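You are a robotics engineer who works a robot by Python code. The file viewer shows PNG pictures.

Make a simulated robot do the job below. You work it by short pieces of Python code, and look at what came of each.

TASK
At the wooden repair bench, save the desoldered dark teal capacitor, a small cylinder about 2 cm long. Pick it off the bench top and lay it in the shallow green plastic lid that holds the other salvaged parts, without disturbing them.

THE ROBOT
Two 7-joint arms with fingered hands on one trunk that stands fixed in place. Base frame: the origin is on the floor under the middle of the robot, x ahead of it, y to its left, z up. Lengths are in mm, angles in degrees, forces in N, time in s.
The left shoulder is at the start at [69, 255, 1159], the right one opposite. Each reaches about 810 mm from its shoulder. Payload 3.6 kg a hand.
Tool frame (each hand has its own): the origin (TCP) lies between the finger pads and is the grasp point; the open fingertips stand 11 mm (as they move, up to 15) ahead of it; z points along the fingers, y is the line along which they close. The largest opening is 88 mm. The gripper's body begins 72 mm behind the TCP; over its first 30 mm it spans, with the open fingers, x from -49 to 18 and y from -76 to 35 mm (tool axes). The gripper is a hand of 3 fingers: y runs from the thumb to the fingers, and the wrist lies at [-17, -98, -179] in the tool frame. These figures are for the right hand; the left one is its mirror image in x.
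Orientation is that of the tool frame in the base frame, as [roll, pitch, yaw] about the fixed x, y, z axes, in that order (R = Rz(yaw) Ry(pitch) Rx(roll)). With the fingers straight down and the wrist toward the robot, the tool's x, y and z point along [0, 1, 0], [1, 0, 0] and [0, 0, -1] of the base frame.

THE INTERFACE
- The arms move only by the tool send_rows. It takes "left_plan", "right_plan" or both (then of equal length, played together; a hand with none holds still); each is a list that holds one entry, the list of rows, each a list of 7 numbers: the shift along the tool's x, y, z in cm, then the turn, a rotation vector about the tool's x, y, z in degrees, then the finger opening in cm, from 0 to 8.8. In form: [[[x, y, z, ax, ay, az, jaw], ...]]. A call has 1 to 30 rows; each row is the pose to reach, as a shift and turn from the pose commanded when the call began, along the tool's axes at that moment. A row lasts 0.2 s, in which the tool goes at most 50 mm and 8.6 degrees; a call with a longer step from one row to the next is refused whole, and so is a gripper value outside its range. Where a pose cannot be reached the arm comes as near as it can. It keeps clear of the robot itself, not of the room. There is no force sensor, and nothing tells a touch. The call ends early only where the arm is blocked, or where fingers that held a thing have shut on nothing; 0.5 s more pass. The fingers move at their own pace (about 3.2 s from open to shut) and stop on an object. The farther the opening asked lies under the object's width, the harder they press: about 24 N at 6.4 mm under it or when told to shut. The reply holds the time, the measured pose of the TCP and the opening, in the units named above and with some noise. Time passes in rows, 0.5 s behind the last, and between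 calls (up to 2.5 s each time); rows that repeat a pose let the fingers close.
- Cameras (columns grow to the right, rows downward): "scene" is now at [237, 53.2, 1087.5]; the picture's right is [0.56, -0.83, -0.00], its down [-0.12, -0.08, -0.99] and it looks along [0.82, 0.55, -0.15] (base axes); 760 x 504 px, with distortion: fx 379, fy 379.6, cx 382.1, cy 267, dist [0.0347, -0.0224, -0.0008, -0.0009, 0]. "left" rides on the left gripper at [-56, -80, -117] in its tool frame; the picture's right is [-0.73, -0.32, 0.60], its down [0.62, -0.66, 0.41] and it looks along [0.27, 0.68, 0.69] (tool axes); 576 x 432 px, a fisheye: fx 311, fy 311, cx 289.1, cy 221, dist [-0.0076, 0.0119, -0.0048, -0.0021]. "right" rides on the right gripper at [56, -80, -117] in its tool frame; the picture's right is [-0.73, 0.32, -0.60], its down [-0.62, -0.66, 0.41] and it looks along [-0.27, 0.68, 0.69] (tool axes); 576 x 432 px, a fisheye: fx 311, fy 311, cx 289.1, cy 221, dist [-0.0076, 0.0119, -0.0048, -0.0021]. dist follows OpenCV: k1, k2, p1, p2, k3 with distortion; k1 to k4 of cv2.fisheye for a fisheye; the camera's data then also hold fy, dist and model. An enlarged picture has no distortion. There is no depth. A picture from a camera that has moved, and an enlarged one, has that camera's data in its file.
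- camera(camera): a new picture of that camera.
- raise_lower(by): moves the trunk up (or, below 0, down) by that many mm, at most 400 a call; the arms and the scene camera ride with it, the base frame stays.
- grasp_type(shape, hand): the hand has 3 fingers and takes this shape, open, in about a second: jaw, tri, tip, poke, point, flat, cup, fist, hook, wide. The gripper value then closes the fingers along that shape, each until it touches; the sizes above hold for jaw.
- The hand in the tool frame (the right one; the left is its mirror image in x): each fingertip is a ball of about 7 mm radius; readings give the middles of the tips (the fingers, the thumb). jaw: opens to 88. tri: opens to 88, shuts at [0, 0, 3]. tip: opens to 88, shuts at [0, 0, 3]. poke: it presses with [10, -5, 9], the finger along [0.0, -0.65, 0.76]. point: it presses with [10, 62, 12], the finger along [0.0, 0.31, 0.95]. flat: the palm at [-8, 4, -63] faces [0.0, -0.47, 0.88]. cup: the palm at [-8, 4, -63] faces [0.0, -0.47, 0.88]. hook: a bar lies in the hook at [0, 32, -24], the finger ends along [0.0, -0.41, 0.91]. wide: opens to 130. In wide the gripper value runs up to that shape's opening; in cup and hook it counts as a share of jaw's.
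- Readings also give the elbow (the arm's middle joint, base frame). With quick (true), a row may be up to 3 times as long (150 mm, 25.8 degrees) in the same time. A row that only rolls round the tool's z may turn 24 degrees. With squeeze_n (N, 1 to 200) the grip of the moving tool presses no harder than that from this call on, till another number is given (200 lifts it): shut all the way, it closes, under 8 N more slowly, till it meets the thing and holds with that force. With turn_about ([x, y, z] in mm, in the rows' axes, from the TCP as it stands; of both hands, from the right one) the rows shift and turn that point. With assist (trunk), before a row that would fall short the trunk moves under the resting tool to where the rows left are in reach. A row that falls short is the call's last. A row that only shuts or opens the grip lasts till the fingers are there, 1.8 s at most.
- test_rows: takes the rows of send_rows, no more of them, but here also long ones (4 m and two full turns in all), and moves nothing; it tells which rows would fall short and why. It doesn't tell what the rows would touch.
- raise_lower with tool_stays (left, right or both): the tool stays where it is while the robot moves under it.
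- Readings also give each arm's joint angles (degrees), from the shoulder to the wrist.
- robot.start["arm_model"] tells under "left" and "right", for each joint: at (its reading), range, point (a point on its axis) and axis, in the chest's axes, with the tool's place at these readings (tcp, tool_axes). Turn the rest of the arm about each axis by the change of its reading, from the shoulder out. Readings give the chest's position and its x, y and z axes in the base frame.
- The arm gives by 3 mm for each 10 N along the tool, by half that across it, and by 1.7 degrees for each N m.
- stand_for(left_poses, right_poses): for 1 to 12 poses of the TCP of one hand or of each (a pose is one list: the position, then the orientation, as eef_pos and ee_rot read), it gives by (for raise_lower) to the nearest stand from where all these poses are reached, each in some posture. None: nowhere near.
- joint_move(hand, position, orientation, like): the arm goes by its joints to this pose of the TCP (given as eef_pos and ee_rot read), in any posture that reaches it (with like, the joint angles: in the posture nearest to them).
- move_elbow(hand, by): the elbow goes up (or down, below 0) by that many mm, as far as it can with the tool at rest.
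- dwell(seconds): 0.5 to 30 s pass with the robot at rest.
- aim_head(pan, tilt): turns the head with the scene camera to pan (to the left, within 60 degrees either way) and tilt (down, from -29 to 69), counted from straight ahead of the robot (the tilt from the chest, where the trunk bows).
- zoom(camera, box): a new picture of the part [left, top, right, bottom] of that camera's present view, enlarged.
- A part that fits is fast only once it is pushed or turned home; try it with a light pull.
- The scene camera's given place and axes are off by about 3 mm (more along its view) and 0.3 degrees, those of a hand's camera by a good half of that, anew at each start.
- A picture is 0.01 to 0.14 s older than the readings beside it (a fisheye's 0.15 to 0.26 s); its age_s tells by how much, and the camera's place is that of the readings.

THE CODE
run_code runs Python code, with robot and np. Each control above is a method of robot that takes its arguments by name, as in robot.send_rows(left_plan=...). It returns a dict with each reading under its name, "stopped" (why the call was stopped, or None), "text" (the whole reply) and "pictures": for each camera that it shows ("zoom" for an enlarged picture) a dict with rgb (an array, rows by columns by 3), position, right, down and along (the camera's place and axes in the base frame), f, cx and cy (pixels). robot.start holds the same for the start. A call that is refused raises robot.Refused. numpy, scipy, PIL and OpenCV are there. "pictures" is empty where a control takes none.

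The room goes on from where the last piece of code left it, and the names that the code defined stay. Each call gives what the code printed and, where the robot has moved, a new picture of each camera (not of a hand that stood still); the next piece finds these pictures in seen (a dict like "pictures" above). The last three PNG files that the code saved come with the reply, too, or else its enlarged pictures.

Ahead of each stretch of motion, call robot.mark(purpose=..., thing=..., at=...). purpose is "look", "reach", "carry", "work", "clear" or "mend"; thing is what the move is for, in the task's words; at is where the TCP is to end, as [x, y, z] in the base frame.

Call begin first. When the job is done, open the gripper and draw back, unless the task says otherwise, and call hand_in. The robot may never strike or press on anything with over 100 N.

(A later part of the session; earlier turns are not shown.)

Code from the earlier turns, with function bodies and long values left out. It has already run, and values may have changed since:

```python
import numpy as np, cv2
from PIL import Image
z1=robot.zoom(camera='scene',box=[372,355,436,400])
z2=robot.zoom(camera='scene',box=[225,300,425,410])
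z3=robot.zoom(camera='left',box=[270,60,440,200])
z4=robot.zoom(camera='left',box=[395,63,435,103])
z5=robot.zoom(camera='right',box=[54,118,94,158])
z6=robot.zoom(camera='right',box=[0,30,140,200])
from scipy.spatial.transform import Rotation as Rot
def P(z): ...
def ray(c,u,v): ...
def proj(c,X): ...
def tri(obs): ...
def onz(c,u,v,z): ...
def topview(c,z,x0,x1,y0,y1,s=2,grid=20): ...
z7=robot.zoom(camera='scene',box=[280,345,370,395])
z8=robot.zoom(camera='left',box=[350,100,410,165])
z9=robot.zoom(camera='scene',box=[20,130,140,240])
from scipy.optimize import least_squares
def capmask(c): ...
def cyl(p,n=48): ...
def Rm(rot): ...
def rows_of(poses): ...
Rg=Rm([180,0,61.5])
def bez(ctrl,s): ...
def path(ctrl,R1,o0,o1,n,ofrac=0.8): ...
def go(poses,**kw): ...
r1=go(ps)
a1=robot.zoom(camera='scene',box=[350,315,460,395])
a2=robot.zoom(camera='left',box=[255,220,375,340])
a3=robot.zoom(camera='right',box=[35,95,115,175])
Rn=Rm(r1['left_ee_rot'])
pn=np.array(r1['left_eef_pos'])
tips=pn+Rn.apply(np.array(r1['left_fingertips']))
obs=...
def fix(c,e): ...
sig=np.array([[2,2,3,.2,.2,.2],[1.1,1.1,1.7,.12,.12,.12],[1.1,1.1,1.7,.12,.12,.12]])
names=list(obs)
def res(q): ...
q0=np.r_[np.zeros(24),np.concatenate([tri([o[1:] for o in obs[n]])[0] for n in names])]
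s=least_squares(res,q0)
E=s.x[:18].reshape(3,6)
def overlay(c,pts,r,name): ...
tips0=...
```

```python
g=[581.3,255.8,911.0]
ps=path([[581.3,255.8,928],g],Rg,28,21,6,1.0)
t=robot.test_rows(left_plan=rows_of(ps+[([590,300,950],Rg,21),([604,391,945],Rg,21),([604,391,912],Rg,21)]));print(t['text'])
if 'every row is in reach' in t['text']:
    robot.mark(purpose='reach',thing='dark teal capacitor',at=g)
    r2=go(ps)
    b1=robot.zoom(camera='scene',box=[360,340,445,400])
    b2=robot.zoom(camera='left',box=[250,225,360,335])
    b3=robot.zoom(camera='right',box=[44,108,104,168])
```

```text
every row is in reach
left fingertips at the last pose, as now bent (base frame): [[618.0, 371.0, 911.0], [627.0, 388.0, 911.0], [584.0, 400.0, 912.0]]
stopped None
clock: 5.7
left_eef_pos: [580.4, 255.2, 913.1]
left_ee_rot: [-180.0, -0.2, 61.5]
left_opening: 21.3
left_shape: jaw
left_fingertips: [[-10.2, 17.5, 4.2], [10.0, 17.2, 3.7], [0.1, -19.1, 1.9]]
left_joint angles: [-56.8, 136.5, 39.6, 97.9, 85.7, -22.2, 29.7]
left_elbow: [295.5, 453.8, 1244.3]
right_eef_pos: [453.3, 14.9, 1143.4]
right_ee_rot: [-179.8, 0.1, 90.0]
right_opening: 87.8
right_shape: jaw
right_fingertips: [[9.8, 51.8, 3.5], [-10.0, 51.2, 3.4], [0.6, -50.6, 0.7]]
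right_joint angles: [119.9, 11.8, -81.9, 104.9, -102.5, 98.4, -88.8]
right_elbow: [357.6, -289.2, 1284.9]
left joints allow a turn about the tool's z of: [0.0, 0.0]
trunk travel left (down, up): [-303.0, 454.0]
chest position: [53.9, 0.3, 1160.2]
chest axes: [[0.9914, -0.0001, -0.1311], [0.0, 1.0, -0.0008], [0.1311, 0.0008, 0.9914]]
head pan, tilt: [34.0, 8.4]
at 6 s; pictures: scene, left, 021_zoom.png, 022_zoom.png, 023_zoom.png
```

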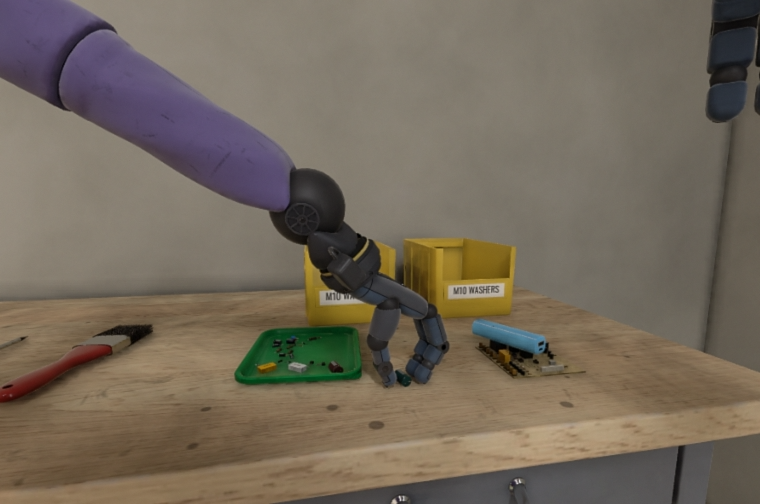

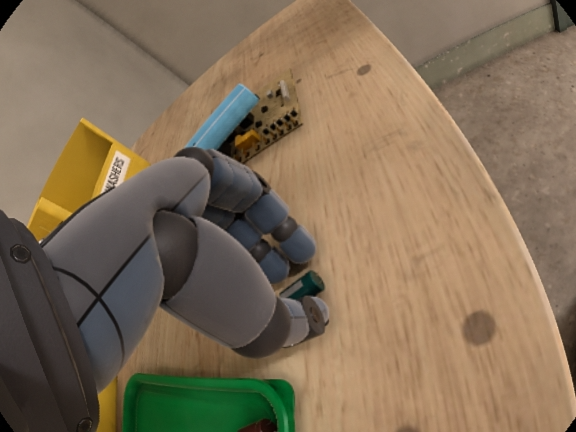

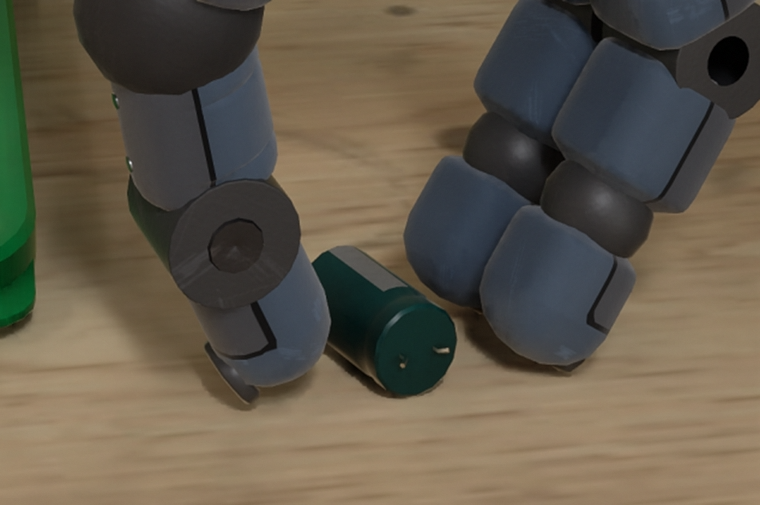

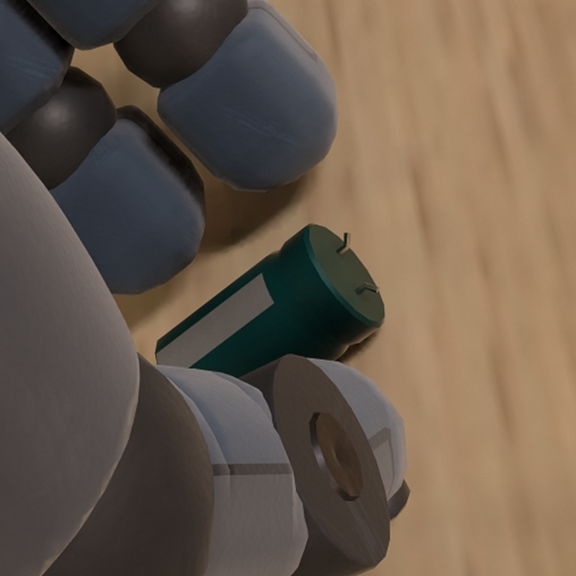

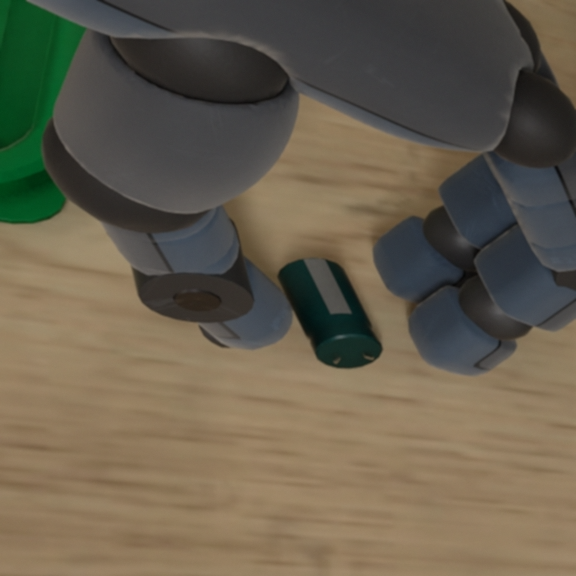

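```python
B1,B2,B3=fix(b1,E[0]),fix(b2,E[1]),fix(b3,E[2])
Rn=Rm(r2['left_ee_rot']);pn=np.array(r2['left_eef_pos'])
print(P(b2)['position'])
for n,o in {'nail':[(B1,251,403),(B2,406,498),(B3,222,347)],'f0':[(B1,543,302),(B2,265,120),(B3,452,332)],'f1':[(B1,463,248),(B2,135,225),(B3,412,262)],
 'snl':[(B1,383,289),(B2,274,302),(B3,332,314)],'snr':[(B1,406,285),(B2,261,273),(B3,352,312)]}.items():
    x,e=tri(o);print(n,x,e,Rn.inv().apply(x-pn).round(1))
```

```text
[ 483.3  243.3 1028.5]
nail [561.7 263.6 899. ] [0.2, 0.4, 0.4] [ -1.6 -20.4  14.1]
f0 [594.1 239.3 906.8] [0.2, 0.9, 0.9] [-7.5 19.6  6.3]
f1 [602.7 256.4 907.1] [0.4, 0.7, 1.0] [11.7 19.   6. ]
snl [577.7 253.8 910.5] [0.4, 0.6, 0.5] [-2.5 -1.7  2.6]
snr [581.2 252.3 910.2] [0.4, 0.6, 0.4] [-2.2  2.1  2.9]
at 6 s; pictures: none, as the robot has not moved
```

```python
g2=[581.3,255.8,911.7]
robot.mark(purpose='reach',thing='dark teal capacitor',at=g2)
r3=go([(g2,Rg,0),(g2,Rg,0),(g2,Rg,0)],squeeze_n=7)
c1=robot.zoom(camera='scene',box=[360,340,445,400])
c2=robot.zoom(camera='left',box=[250,225,360,335])
c3=robot.zoom(camera='right',box=[44,108,104,168])
```

```text
stopped None
clock: 7.1
left_eef_pos: [580.9, 254.2, 913.6]
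left_ee_rot: [-180.0, -0.2, 61.5]
left_opening: 5.0
left_shape: jaw
left_fingertips: [[-10.5, 8.7, 3.4], [10.0, 8.5, 3.3], [-0.1, -11.5, 1.6]]
left_joint angles: [-56.7, 136.5, 39.7, 97.9, 86.0, -22.3, 29.5]
left_elbow: [295.5, 453.8, 1244.3]
right_eef_pos: [453.3, 14.9, 1143.4]
right_ee_rot: [-179.8, 0.1, 90.0]
right_opening: 87.8
right_shape: jaw
right_fingertips: [[9.8, 51.8, 3.5], [-10.0, 51.2, 3.4], [0.6, -50.6, 0.7]]
right_joint angles: [119.9, 11.8, -81.9, 104.9, -102.5, 98.4, -88.8]
right_elbow: [357.6, -289.2, 1284.9]
left joints allow a turn about the tool's z of: [0.0, 0.0]
trunk travel left (down, up): [-303.0, 454.0]
chest position: [53.9, 0.3, 1160.2]
chest axes: [[0.9914, -0.0001, -0.1311], [0.0, 1.0, -0.0008], [0.1311, 0.0008, 0.9914]]
head pan, tilt: [34.0, 8.4]
at 7 s; pictures: scene, left, 026_zoom.png, 027_zoom.png, 028_zoom.png
```

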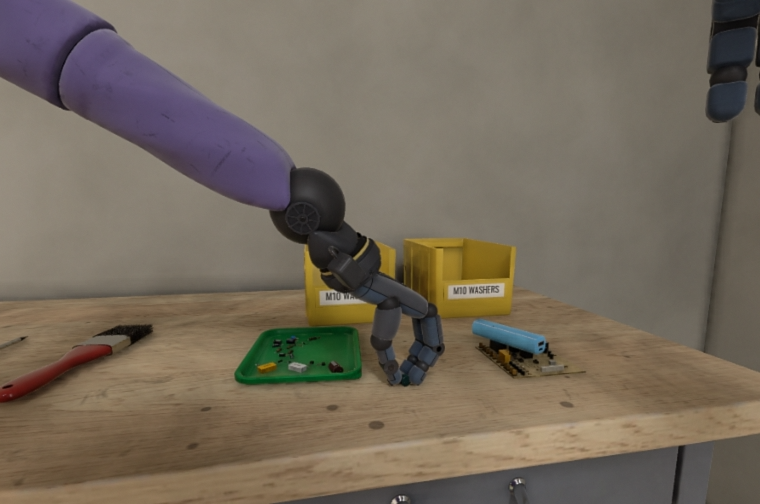

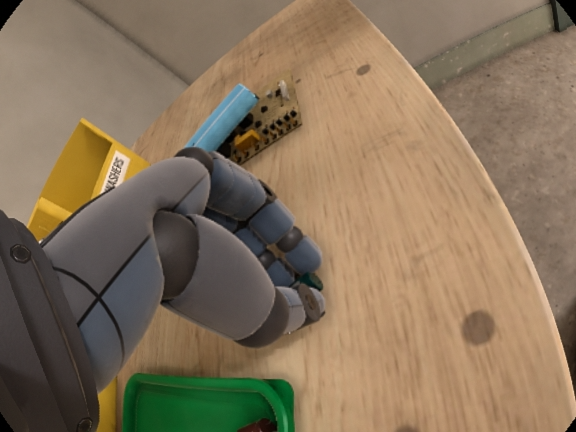

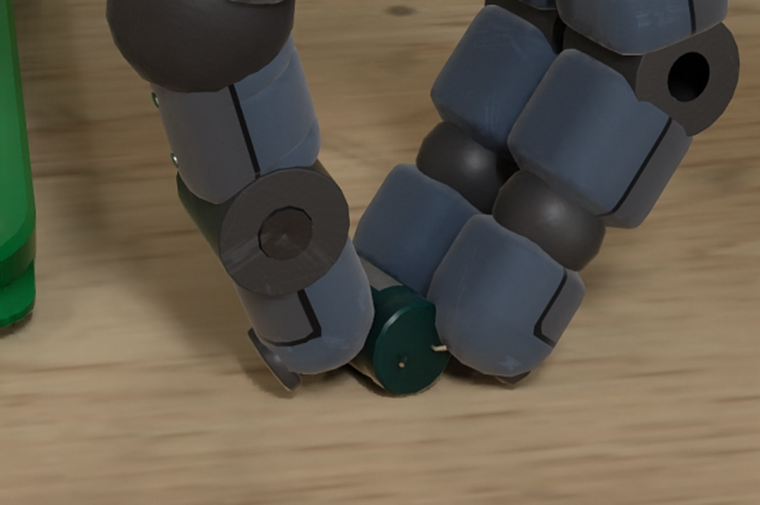

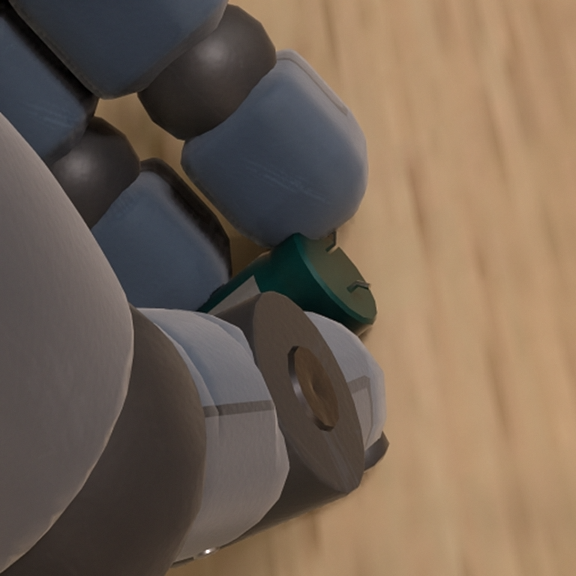

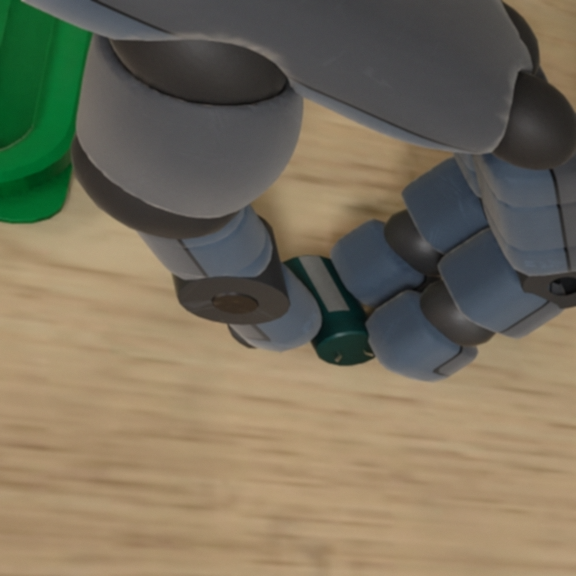

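```python
robot.mark(purpose='carry',thing='dark teal capacitor',at=[604,391,914])
ps=path([[581.3,255.8,930],[584,263,940]],Rg,0,0,6)
r4=go(ps)
d1=robot.zoom(camera='scene',box=[355,320,440,390])
d2=robot.zoom(camera='left',box=[250,225,360,335])
```

```text
stopped None
clock: 8.5
left_eef_pos: [582.7, 261.4, 941.6]
left_ee_rot: [-180.0, -0.1, 61.5]
left_opening: 5.0
left_shape: jaw
left_fingertips: [[-10.5, 8.7, 3.4], [10.0, 8.5, 3.3], [-0.6, -13.5, 2.1]]
left_joint angles: [-53.9, 134.7, 41.3, 97.8, 92.8, -25.8, 22.5]
left_elbow: [284.2, 462.6, 1251.3]
right_eef_pos: [453.3, 14.9, 1143.4]
right_ee_rot: [-179.8, 0.1, 90.0]
right_opening: 87.8
right_shape: jaw
right_fingertips: [[9.8, 51.8, 3.5], [-10.0, 51.2, 3.4], [0.6, -50.6, 0.7]]
right_joint angles: [119.9, 11.8, -81.9, 104.9, -102.5, 98.4, -88.9]
right_elbow: [357.6, -289.2, 1284.9]
left joints allow a turn about the tool's z of: [0.0, 0.0]
trunk travel left (down, up): [-303.0, 454.0]
chest position: [53.8, 0.3, 1160.2]
chest axes: [[0.9914, -0.0001, -0.1311], [0.0, 1.0, -0.0009], [0.1311, 0.0009, 0.9914]]
head pan, tilt: [34.0, 8.4]
at 9 s; pictures: scene, left, 031_zoom.png, 032_zoom.png
```

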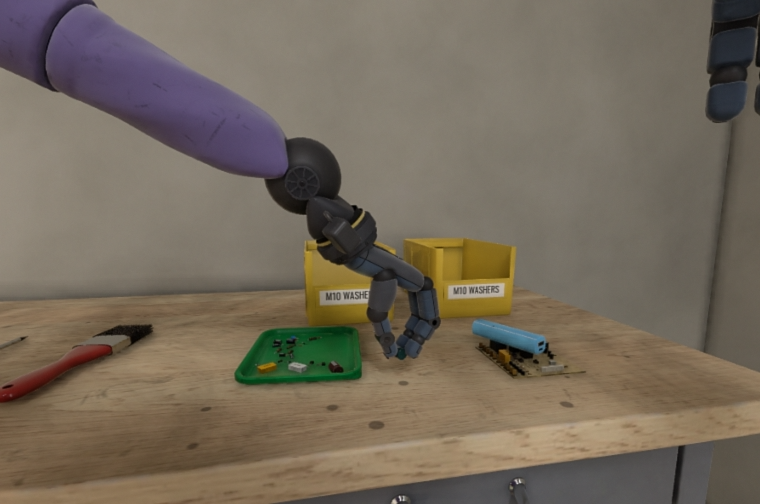

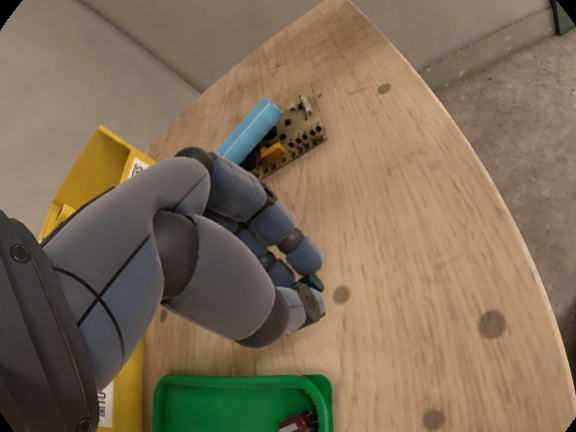

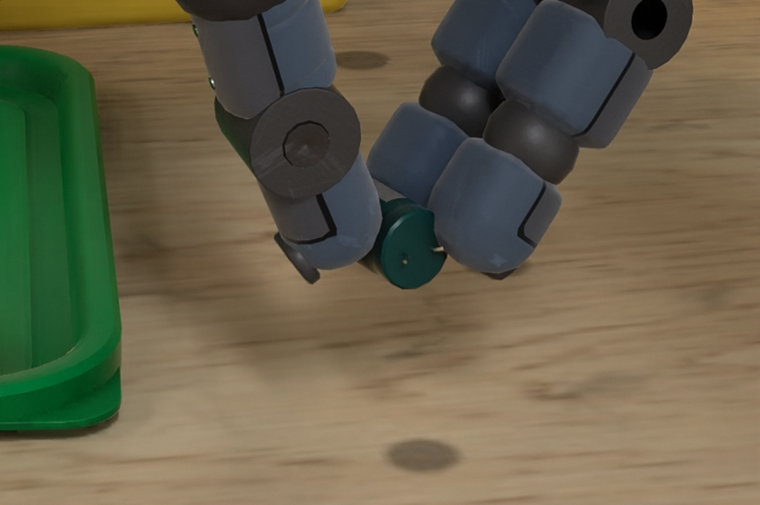

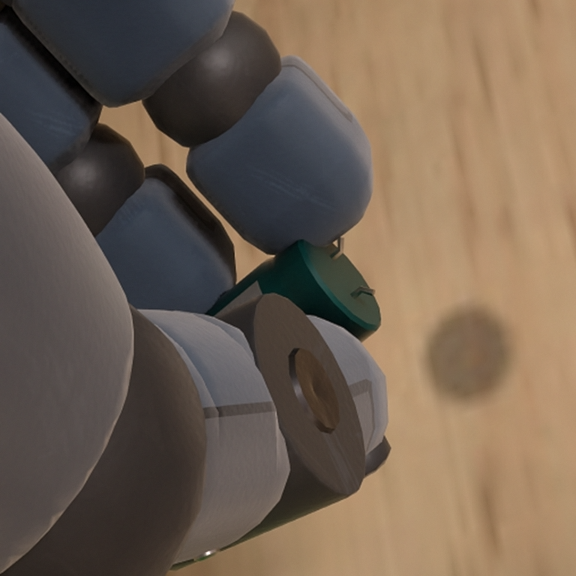

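```python
pl=[606,391,914.3]
ps=path([[590,290,960],[606,391,968],[606,391,945],pl],Rg,0,0,13)
print(np.array([p[0] for p in ps]).round(0))
t=robot.test_rows(left_plan=rows_of(ps));print(t['text'])
if 'every row is in reach' in t['text']:
    robot.mark(purpose='carry',thing='dark teal capacitor',at=pl)
    r5=go(ps)
    e1=robot.zoom(camera='scene',box=[270,310,370,385])
    e2=robot.zoom(camera='left',box=[250,225,360,335])
    e3=robot.zoom(camera='right',box=[0,50,70,120])
```

```text
[[584. 265. 941.]
 [586. 272. 945.]
 [588. 282. 949.]
 [590. 296. 952.]
 [593. 312. 955.]
 [596. 330. 957.]
 [599. 348. 956.]
 [602. 365. 954.]
 [604. 380. 947.]
 [606. 389. 936.]
 [606. 391. 924.]
 [606. 391. 917.]
 [606. 391. 914.]]
every row is in reach
left fingertips at the last pose, as now bent (base frame): [[609.0, 376.0, 912.0], [619.0, 394.0, 912.0], [594.0, 396.0, 914.0]]
stopped None
clock: 11.5
left_eef_pos: [605.8, 389.4, 915.0]
left_ee_rot: [-180.0, -0.2, 61.5]
left_opening: 4.6
left_shape: jaw
left_fingertips: [[-10.5, 8.7, 3.4], [10.0, 8.5, 3.3], [-0.6, -13.5, 2.1]]
left_joint angles: [-59.8, 126.9, 40.3, 79.7, 127.3, -27.6, -25.0]
left_elbow: [260.9, 490.8, 1217.3]
right_eef_pos: [453.2, 15.0, 1143.4]
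right_ee_rot: [-179.8, 0.1, 90.0]
right_opening: 87.8
right_shape: jaw
right_fingertips: [[9.8, 51.8, 3.5], [-10.0, 51.2, 3.4], [0.6, -50.6, 0.7]]
right_joint angles: [119.9, 11.8, -81.9, 105.0, -102.6, 98.4, -88.8]
right_elbow: [357.6, -289.2, 1284.9]
left joints allow a turn about the tool's z of: [30.0, -20.0]
trunk travel left (down, up): [-303.0, 454.0]
chest position: [53.6, 0.6, 1160.5]
chest axes: [[0.9914, -0.0001, -0.1307], [0.0, 1.0, -0.0011], [0.1307, 0.0011, 0.9914]]
head pan, tilt: [34.0, 8.4]
at 12 s; pictures: scene, left, 036_zoom.png, 037_zoom.png, 038_zoom.png
```

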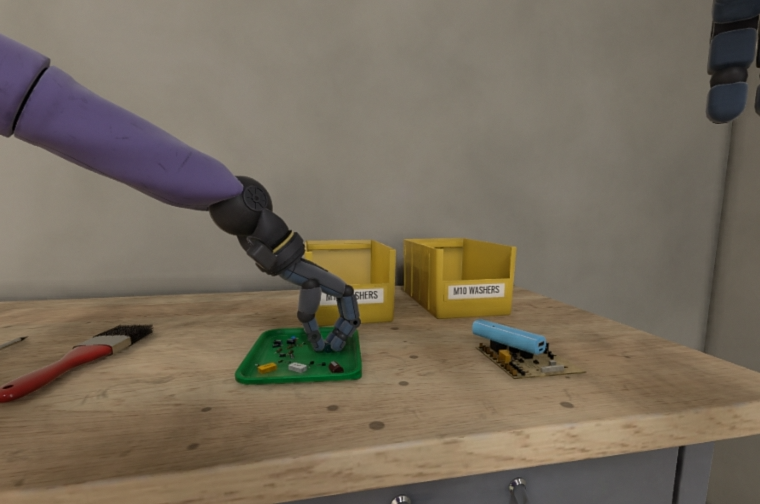

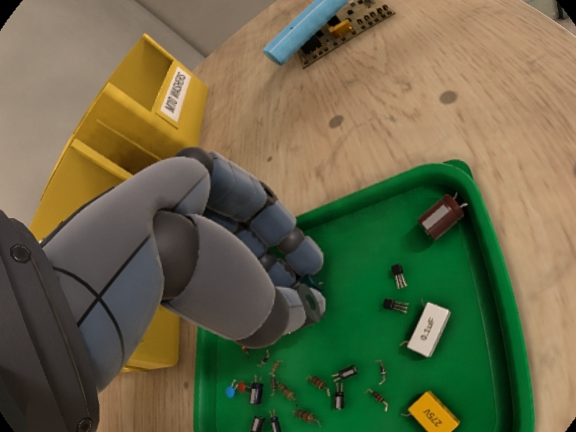

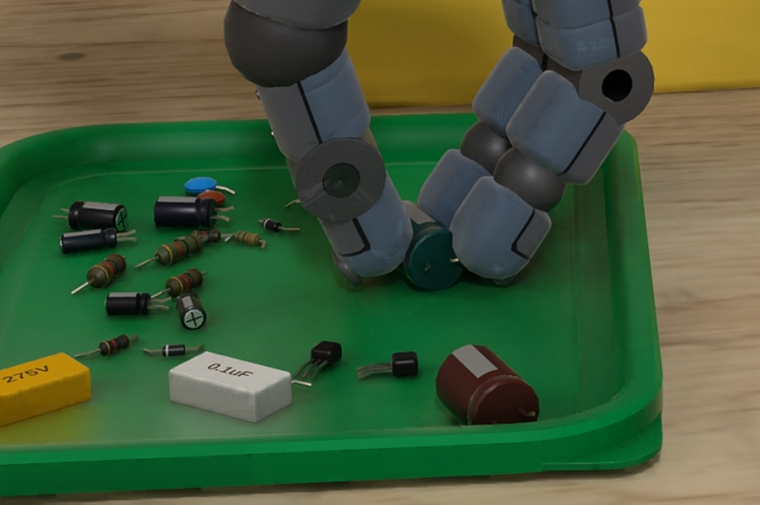

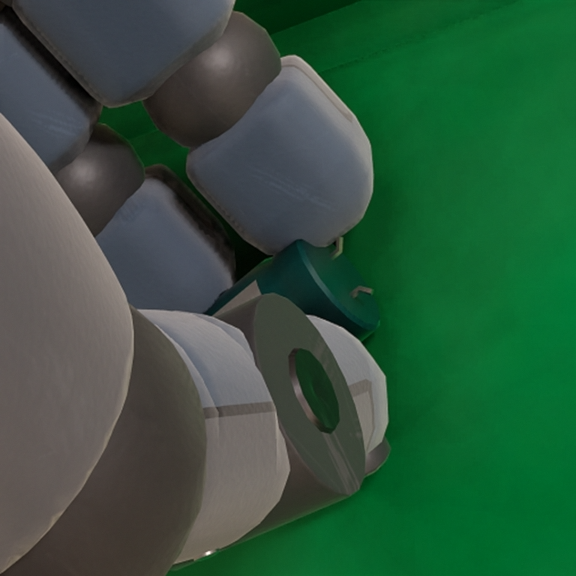

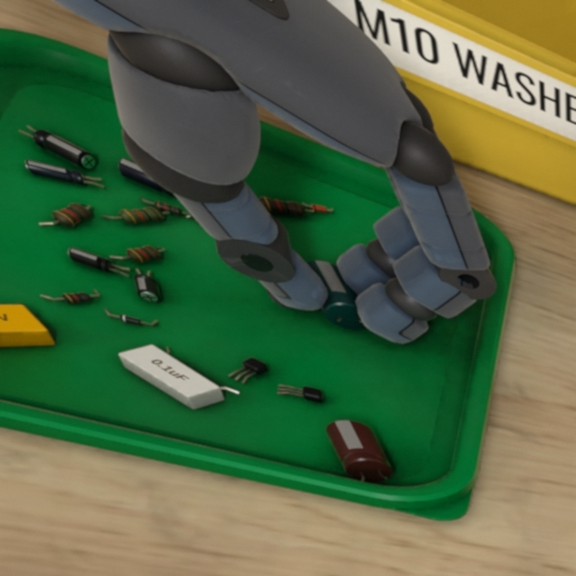

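```python
F1,F2,F3=fix(e1,E[0]),fix(e2,E[1]),fix(e3,E[2])
print('lead L now',tri([(F1,428,265),(F2,354,292),(F3,339,319)]))
print('lead L on the bench',tri([(fix(c1,E[0]),403,361),(fix(c2,E[1]),349,286),(fix(c3,E[2]),339,357)]))
print('box bottom',tri([(F1,255,422),(F3,192,409)]), tri([(F1,428,265),(F3,339,319)]))
print(P(e2)['position'],P(c2)['position'])
```

```text
lead L now (array([598.5, 383.1, 906.4]), [0.4, 0.7, 0.3])
lead L on the bench (array([573.5, 247.6, 904.8]), [0.6, 0.6, 0.1])
box bottom (array([536.3, 367.5, 900.2]), [0.0, 0.0]) (array([598.2, 383.2, 906.1]), [0.0, 0.0])
[ 507.7  376.7 1031.8] [ 481.9  241.  1029.8]
at 12 s; pictures: none, as the robot has not moved
```

```python
robot.mark(purpose='clear',thing='dark teal capacitor',at=pl)
r6=go([(pl,Rg,19)])
f1=robot.zoom(camera='scene',box=[270,310,370,385])
f2=robot.zoom(camera='left',box=[250,225,360,335])
```

```text
stopped None
clock: 12.5
left_eef_pos: [606.3, 389.6, 914.8]
left_ee_rot: [180.0, -0.3, 61.5]
left_opening: 18.4
left_shape: jaw
left_fingertips: [[-9.1, 16.6, 4.0], [10.8, 16.3, 4.3], [0.3, -18.2, 2.1]]
left_joint angles: [-59.9, 126.9, 40.5, 79.5, 127.4, -27.8, -25.2]
left_elbow: [263.1, 493.7, 1219.5]
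right_eef_pos: [453.3, 15.1, 1143.4]
right_ee_rot: [-179.8, 0.1, 90.0]
right_opening: 87.8
right_shape: jaw
right_fingertips: [[9.8, 51.8, 3.5], [-10.0, 51.2, 3.4], [0.6, -50.6, 0.7]]
right_joint angles: [119.9, 11.8, -81.9, 105.0, -102.6, 98.4, -88.8]
right_elbow: [357.6, -289.2, 1284.9]
left joints allow a turn about the tool's z of: [30.0, -20.0]
trunk travel left (down, up): [-303.0, 454.0]
chest position: [53.7, 0.6, 1160.5]
chest axes: [[0.9914, -0.0002, -0.1308], [0.0, 1.0, -0.0011], [0.1308, 0.0011, 0.9914]]
head pan, tilt: [34.0, 8.4]
at 13 s; pictures: scene, left, 041_zoom.png, 042_zoom.png
```

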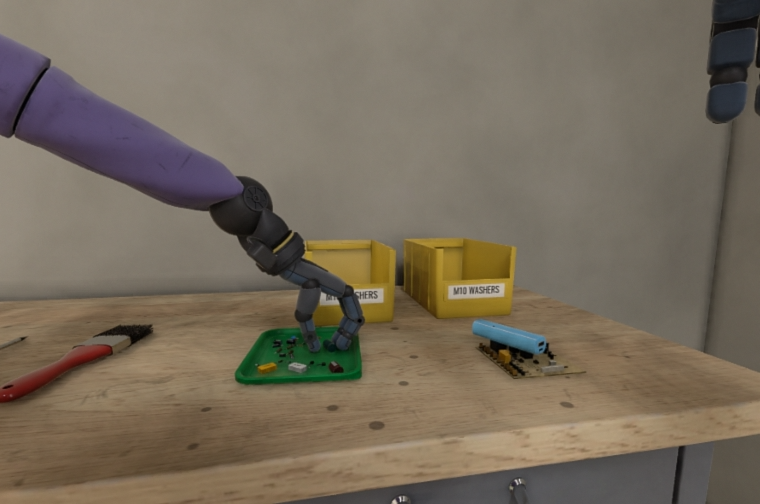

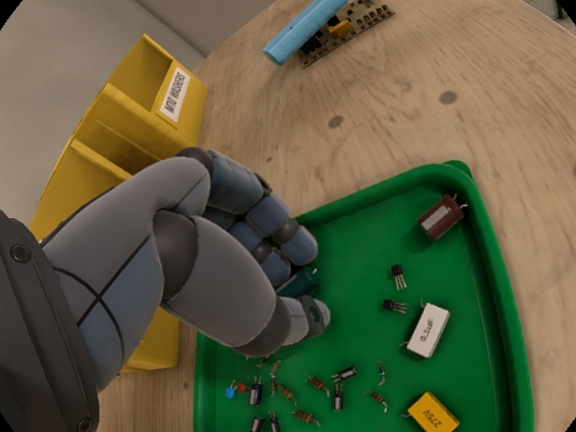

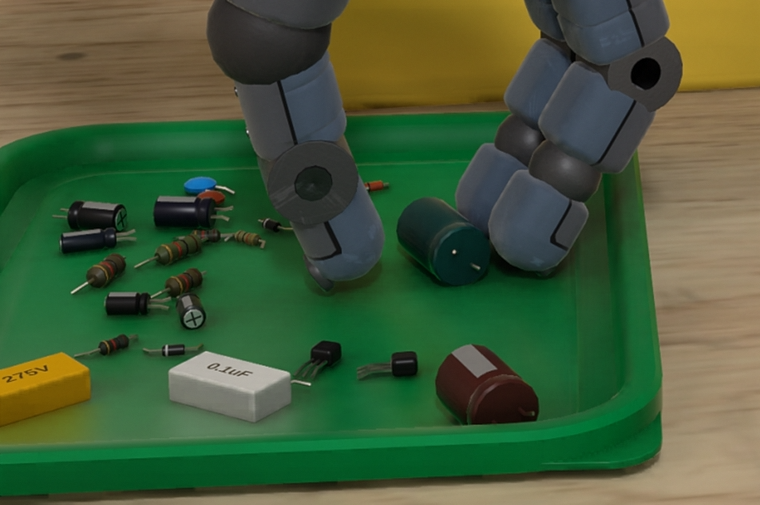

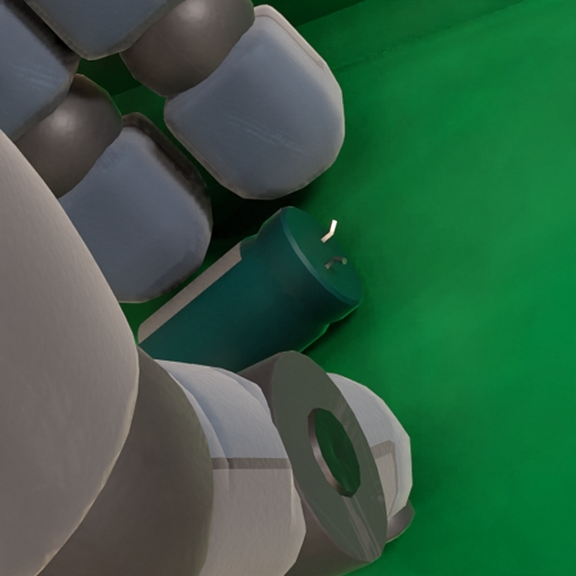

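```python
end=[530,400,1060]
ps=[([606.8,390.6,916],Rg,19),([607.8,390,921],Rg,19),([608,390,931],Rg,19),([607,390,947],Rg,19),([601,391,967],Rg,26),([591,392,989],Rg,34),([577,394,1011],Rg,42),([561,396,1030],Rg,50),([546,398,1045],Rg,58),([535,399.5,1056],Rg,64),(end,Rg,68)]
t=robot.test_rows(left_plan=rows_of(ps));print(t['text'])
if 'every row is in reach' in t['text']:
    robot.mark(purpose='clear',thing='dark teal capacitor',at=end)
    r7=go(ps)
    g1=robot.zoom(camera='scene',box=[225,300,425,410])
    g2_=robot.zoom(camera='right',box=[0,50,70,120])
    A=topview(fix(z2,E[0]),901,460,720,220,520,2);B=topview(fix(g1,E[0]),901,460,720,220,520,2)
    Image.fromarray(np.vstack([P(z2)['rgb'][120:400],P(g1)['rgb'][120:400]])).save('cmp.png')
    Image.fromarray(np.hstack([A,B])).save('cmp2.png')
    Image.fromarray(P(g2_)['rgb']).save('cmp3.png')
```

```text
every row is in reach
left fingertips at the last pose, as now bent (base frame): [[540.0, 381.0, 1058.0], [549.0, 399.0, 1058.0], [514.0, 407.0, 1060.0]]
stopped None
clock: 15.1
left_eef_pos: [529.2, 398.5, 1062.3]
left_ee_rot: [-180.0, -0.2, 61.6]
left_opening: 68.8
left_shape: jaw
left_fingertips: [[-9.8, 41.3, 4.2], [9.9, 40.6, 3.2], [0.0, -41.6, 2.4]]
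left_joint angles: [-25.6, 114.5, 31.6, 98.3, 116.0, -46.9, -10.9]
left_elbow: [167.3, 531.5, 1266.0]
right_eef_pos: [453.4, 15.1, 1143.4]
right_ee_rot: [-179.8, 0.1, 90.0]
right_opening: 87.8
right_shape: jaw
right_fingertips: [[9.8, 51.8, 3.5], [-10.0, 51.2, 3.4], [0.6, -50.6, 0.7]]
right_joint angles: [119.8, 11.9, -81.9, 104.9, -102.6, 98.4, -88.9]
right_elbow: [354.9, -289.8, 1282.1]
left joints allow a turn about the tool's z of: [110.0, -160.0]
trunk travel left (down, up): [-303.0, 454.0]
chest position: [53.3, 0.7, 1160.5]
chest axes: [[0.9915, -0.0002, -0.1305], [0.0, 1.0, -0.0012], [0.1305, 0.0012, 0.9915]]
head pan, tilt: [34.0, 8.4]
at 15 s; pictures: scene, left, cmp.png, cmp2.png, cmp3.png
```

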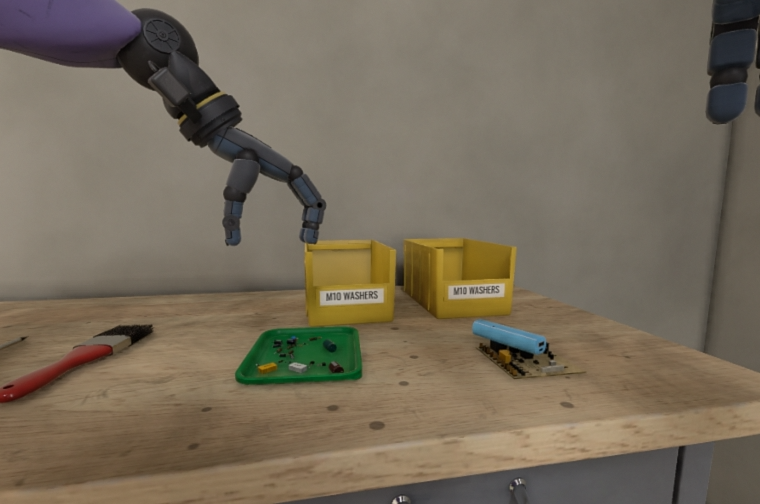

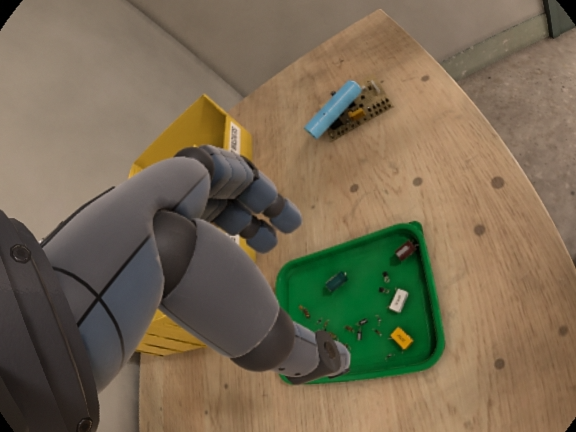

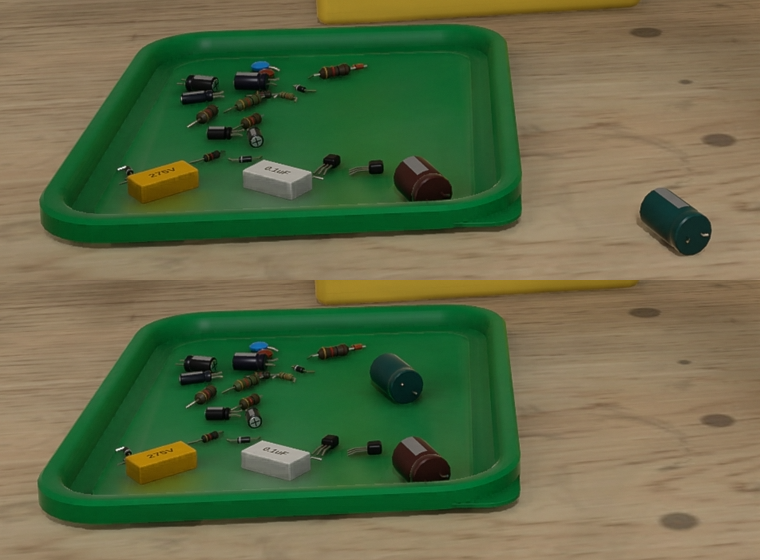

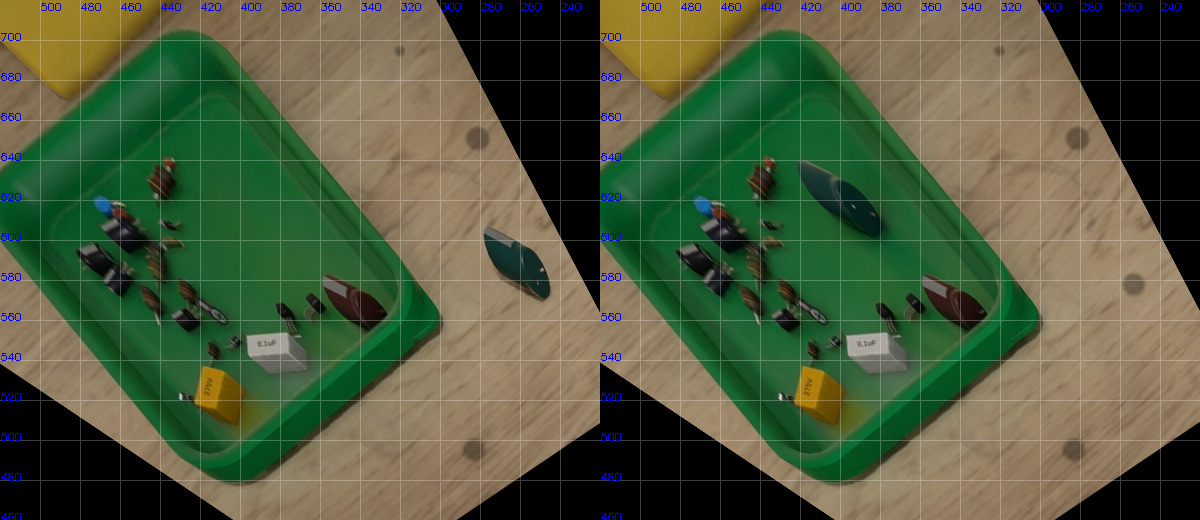

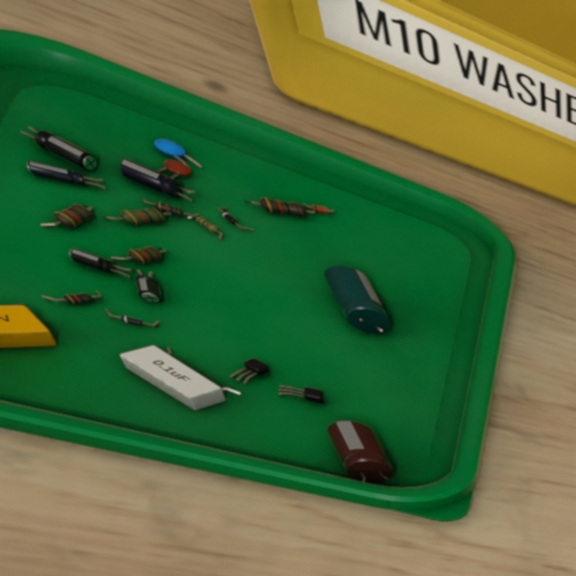

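Request:
hand_in()

```text
Handed in.
```

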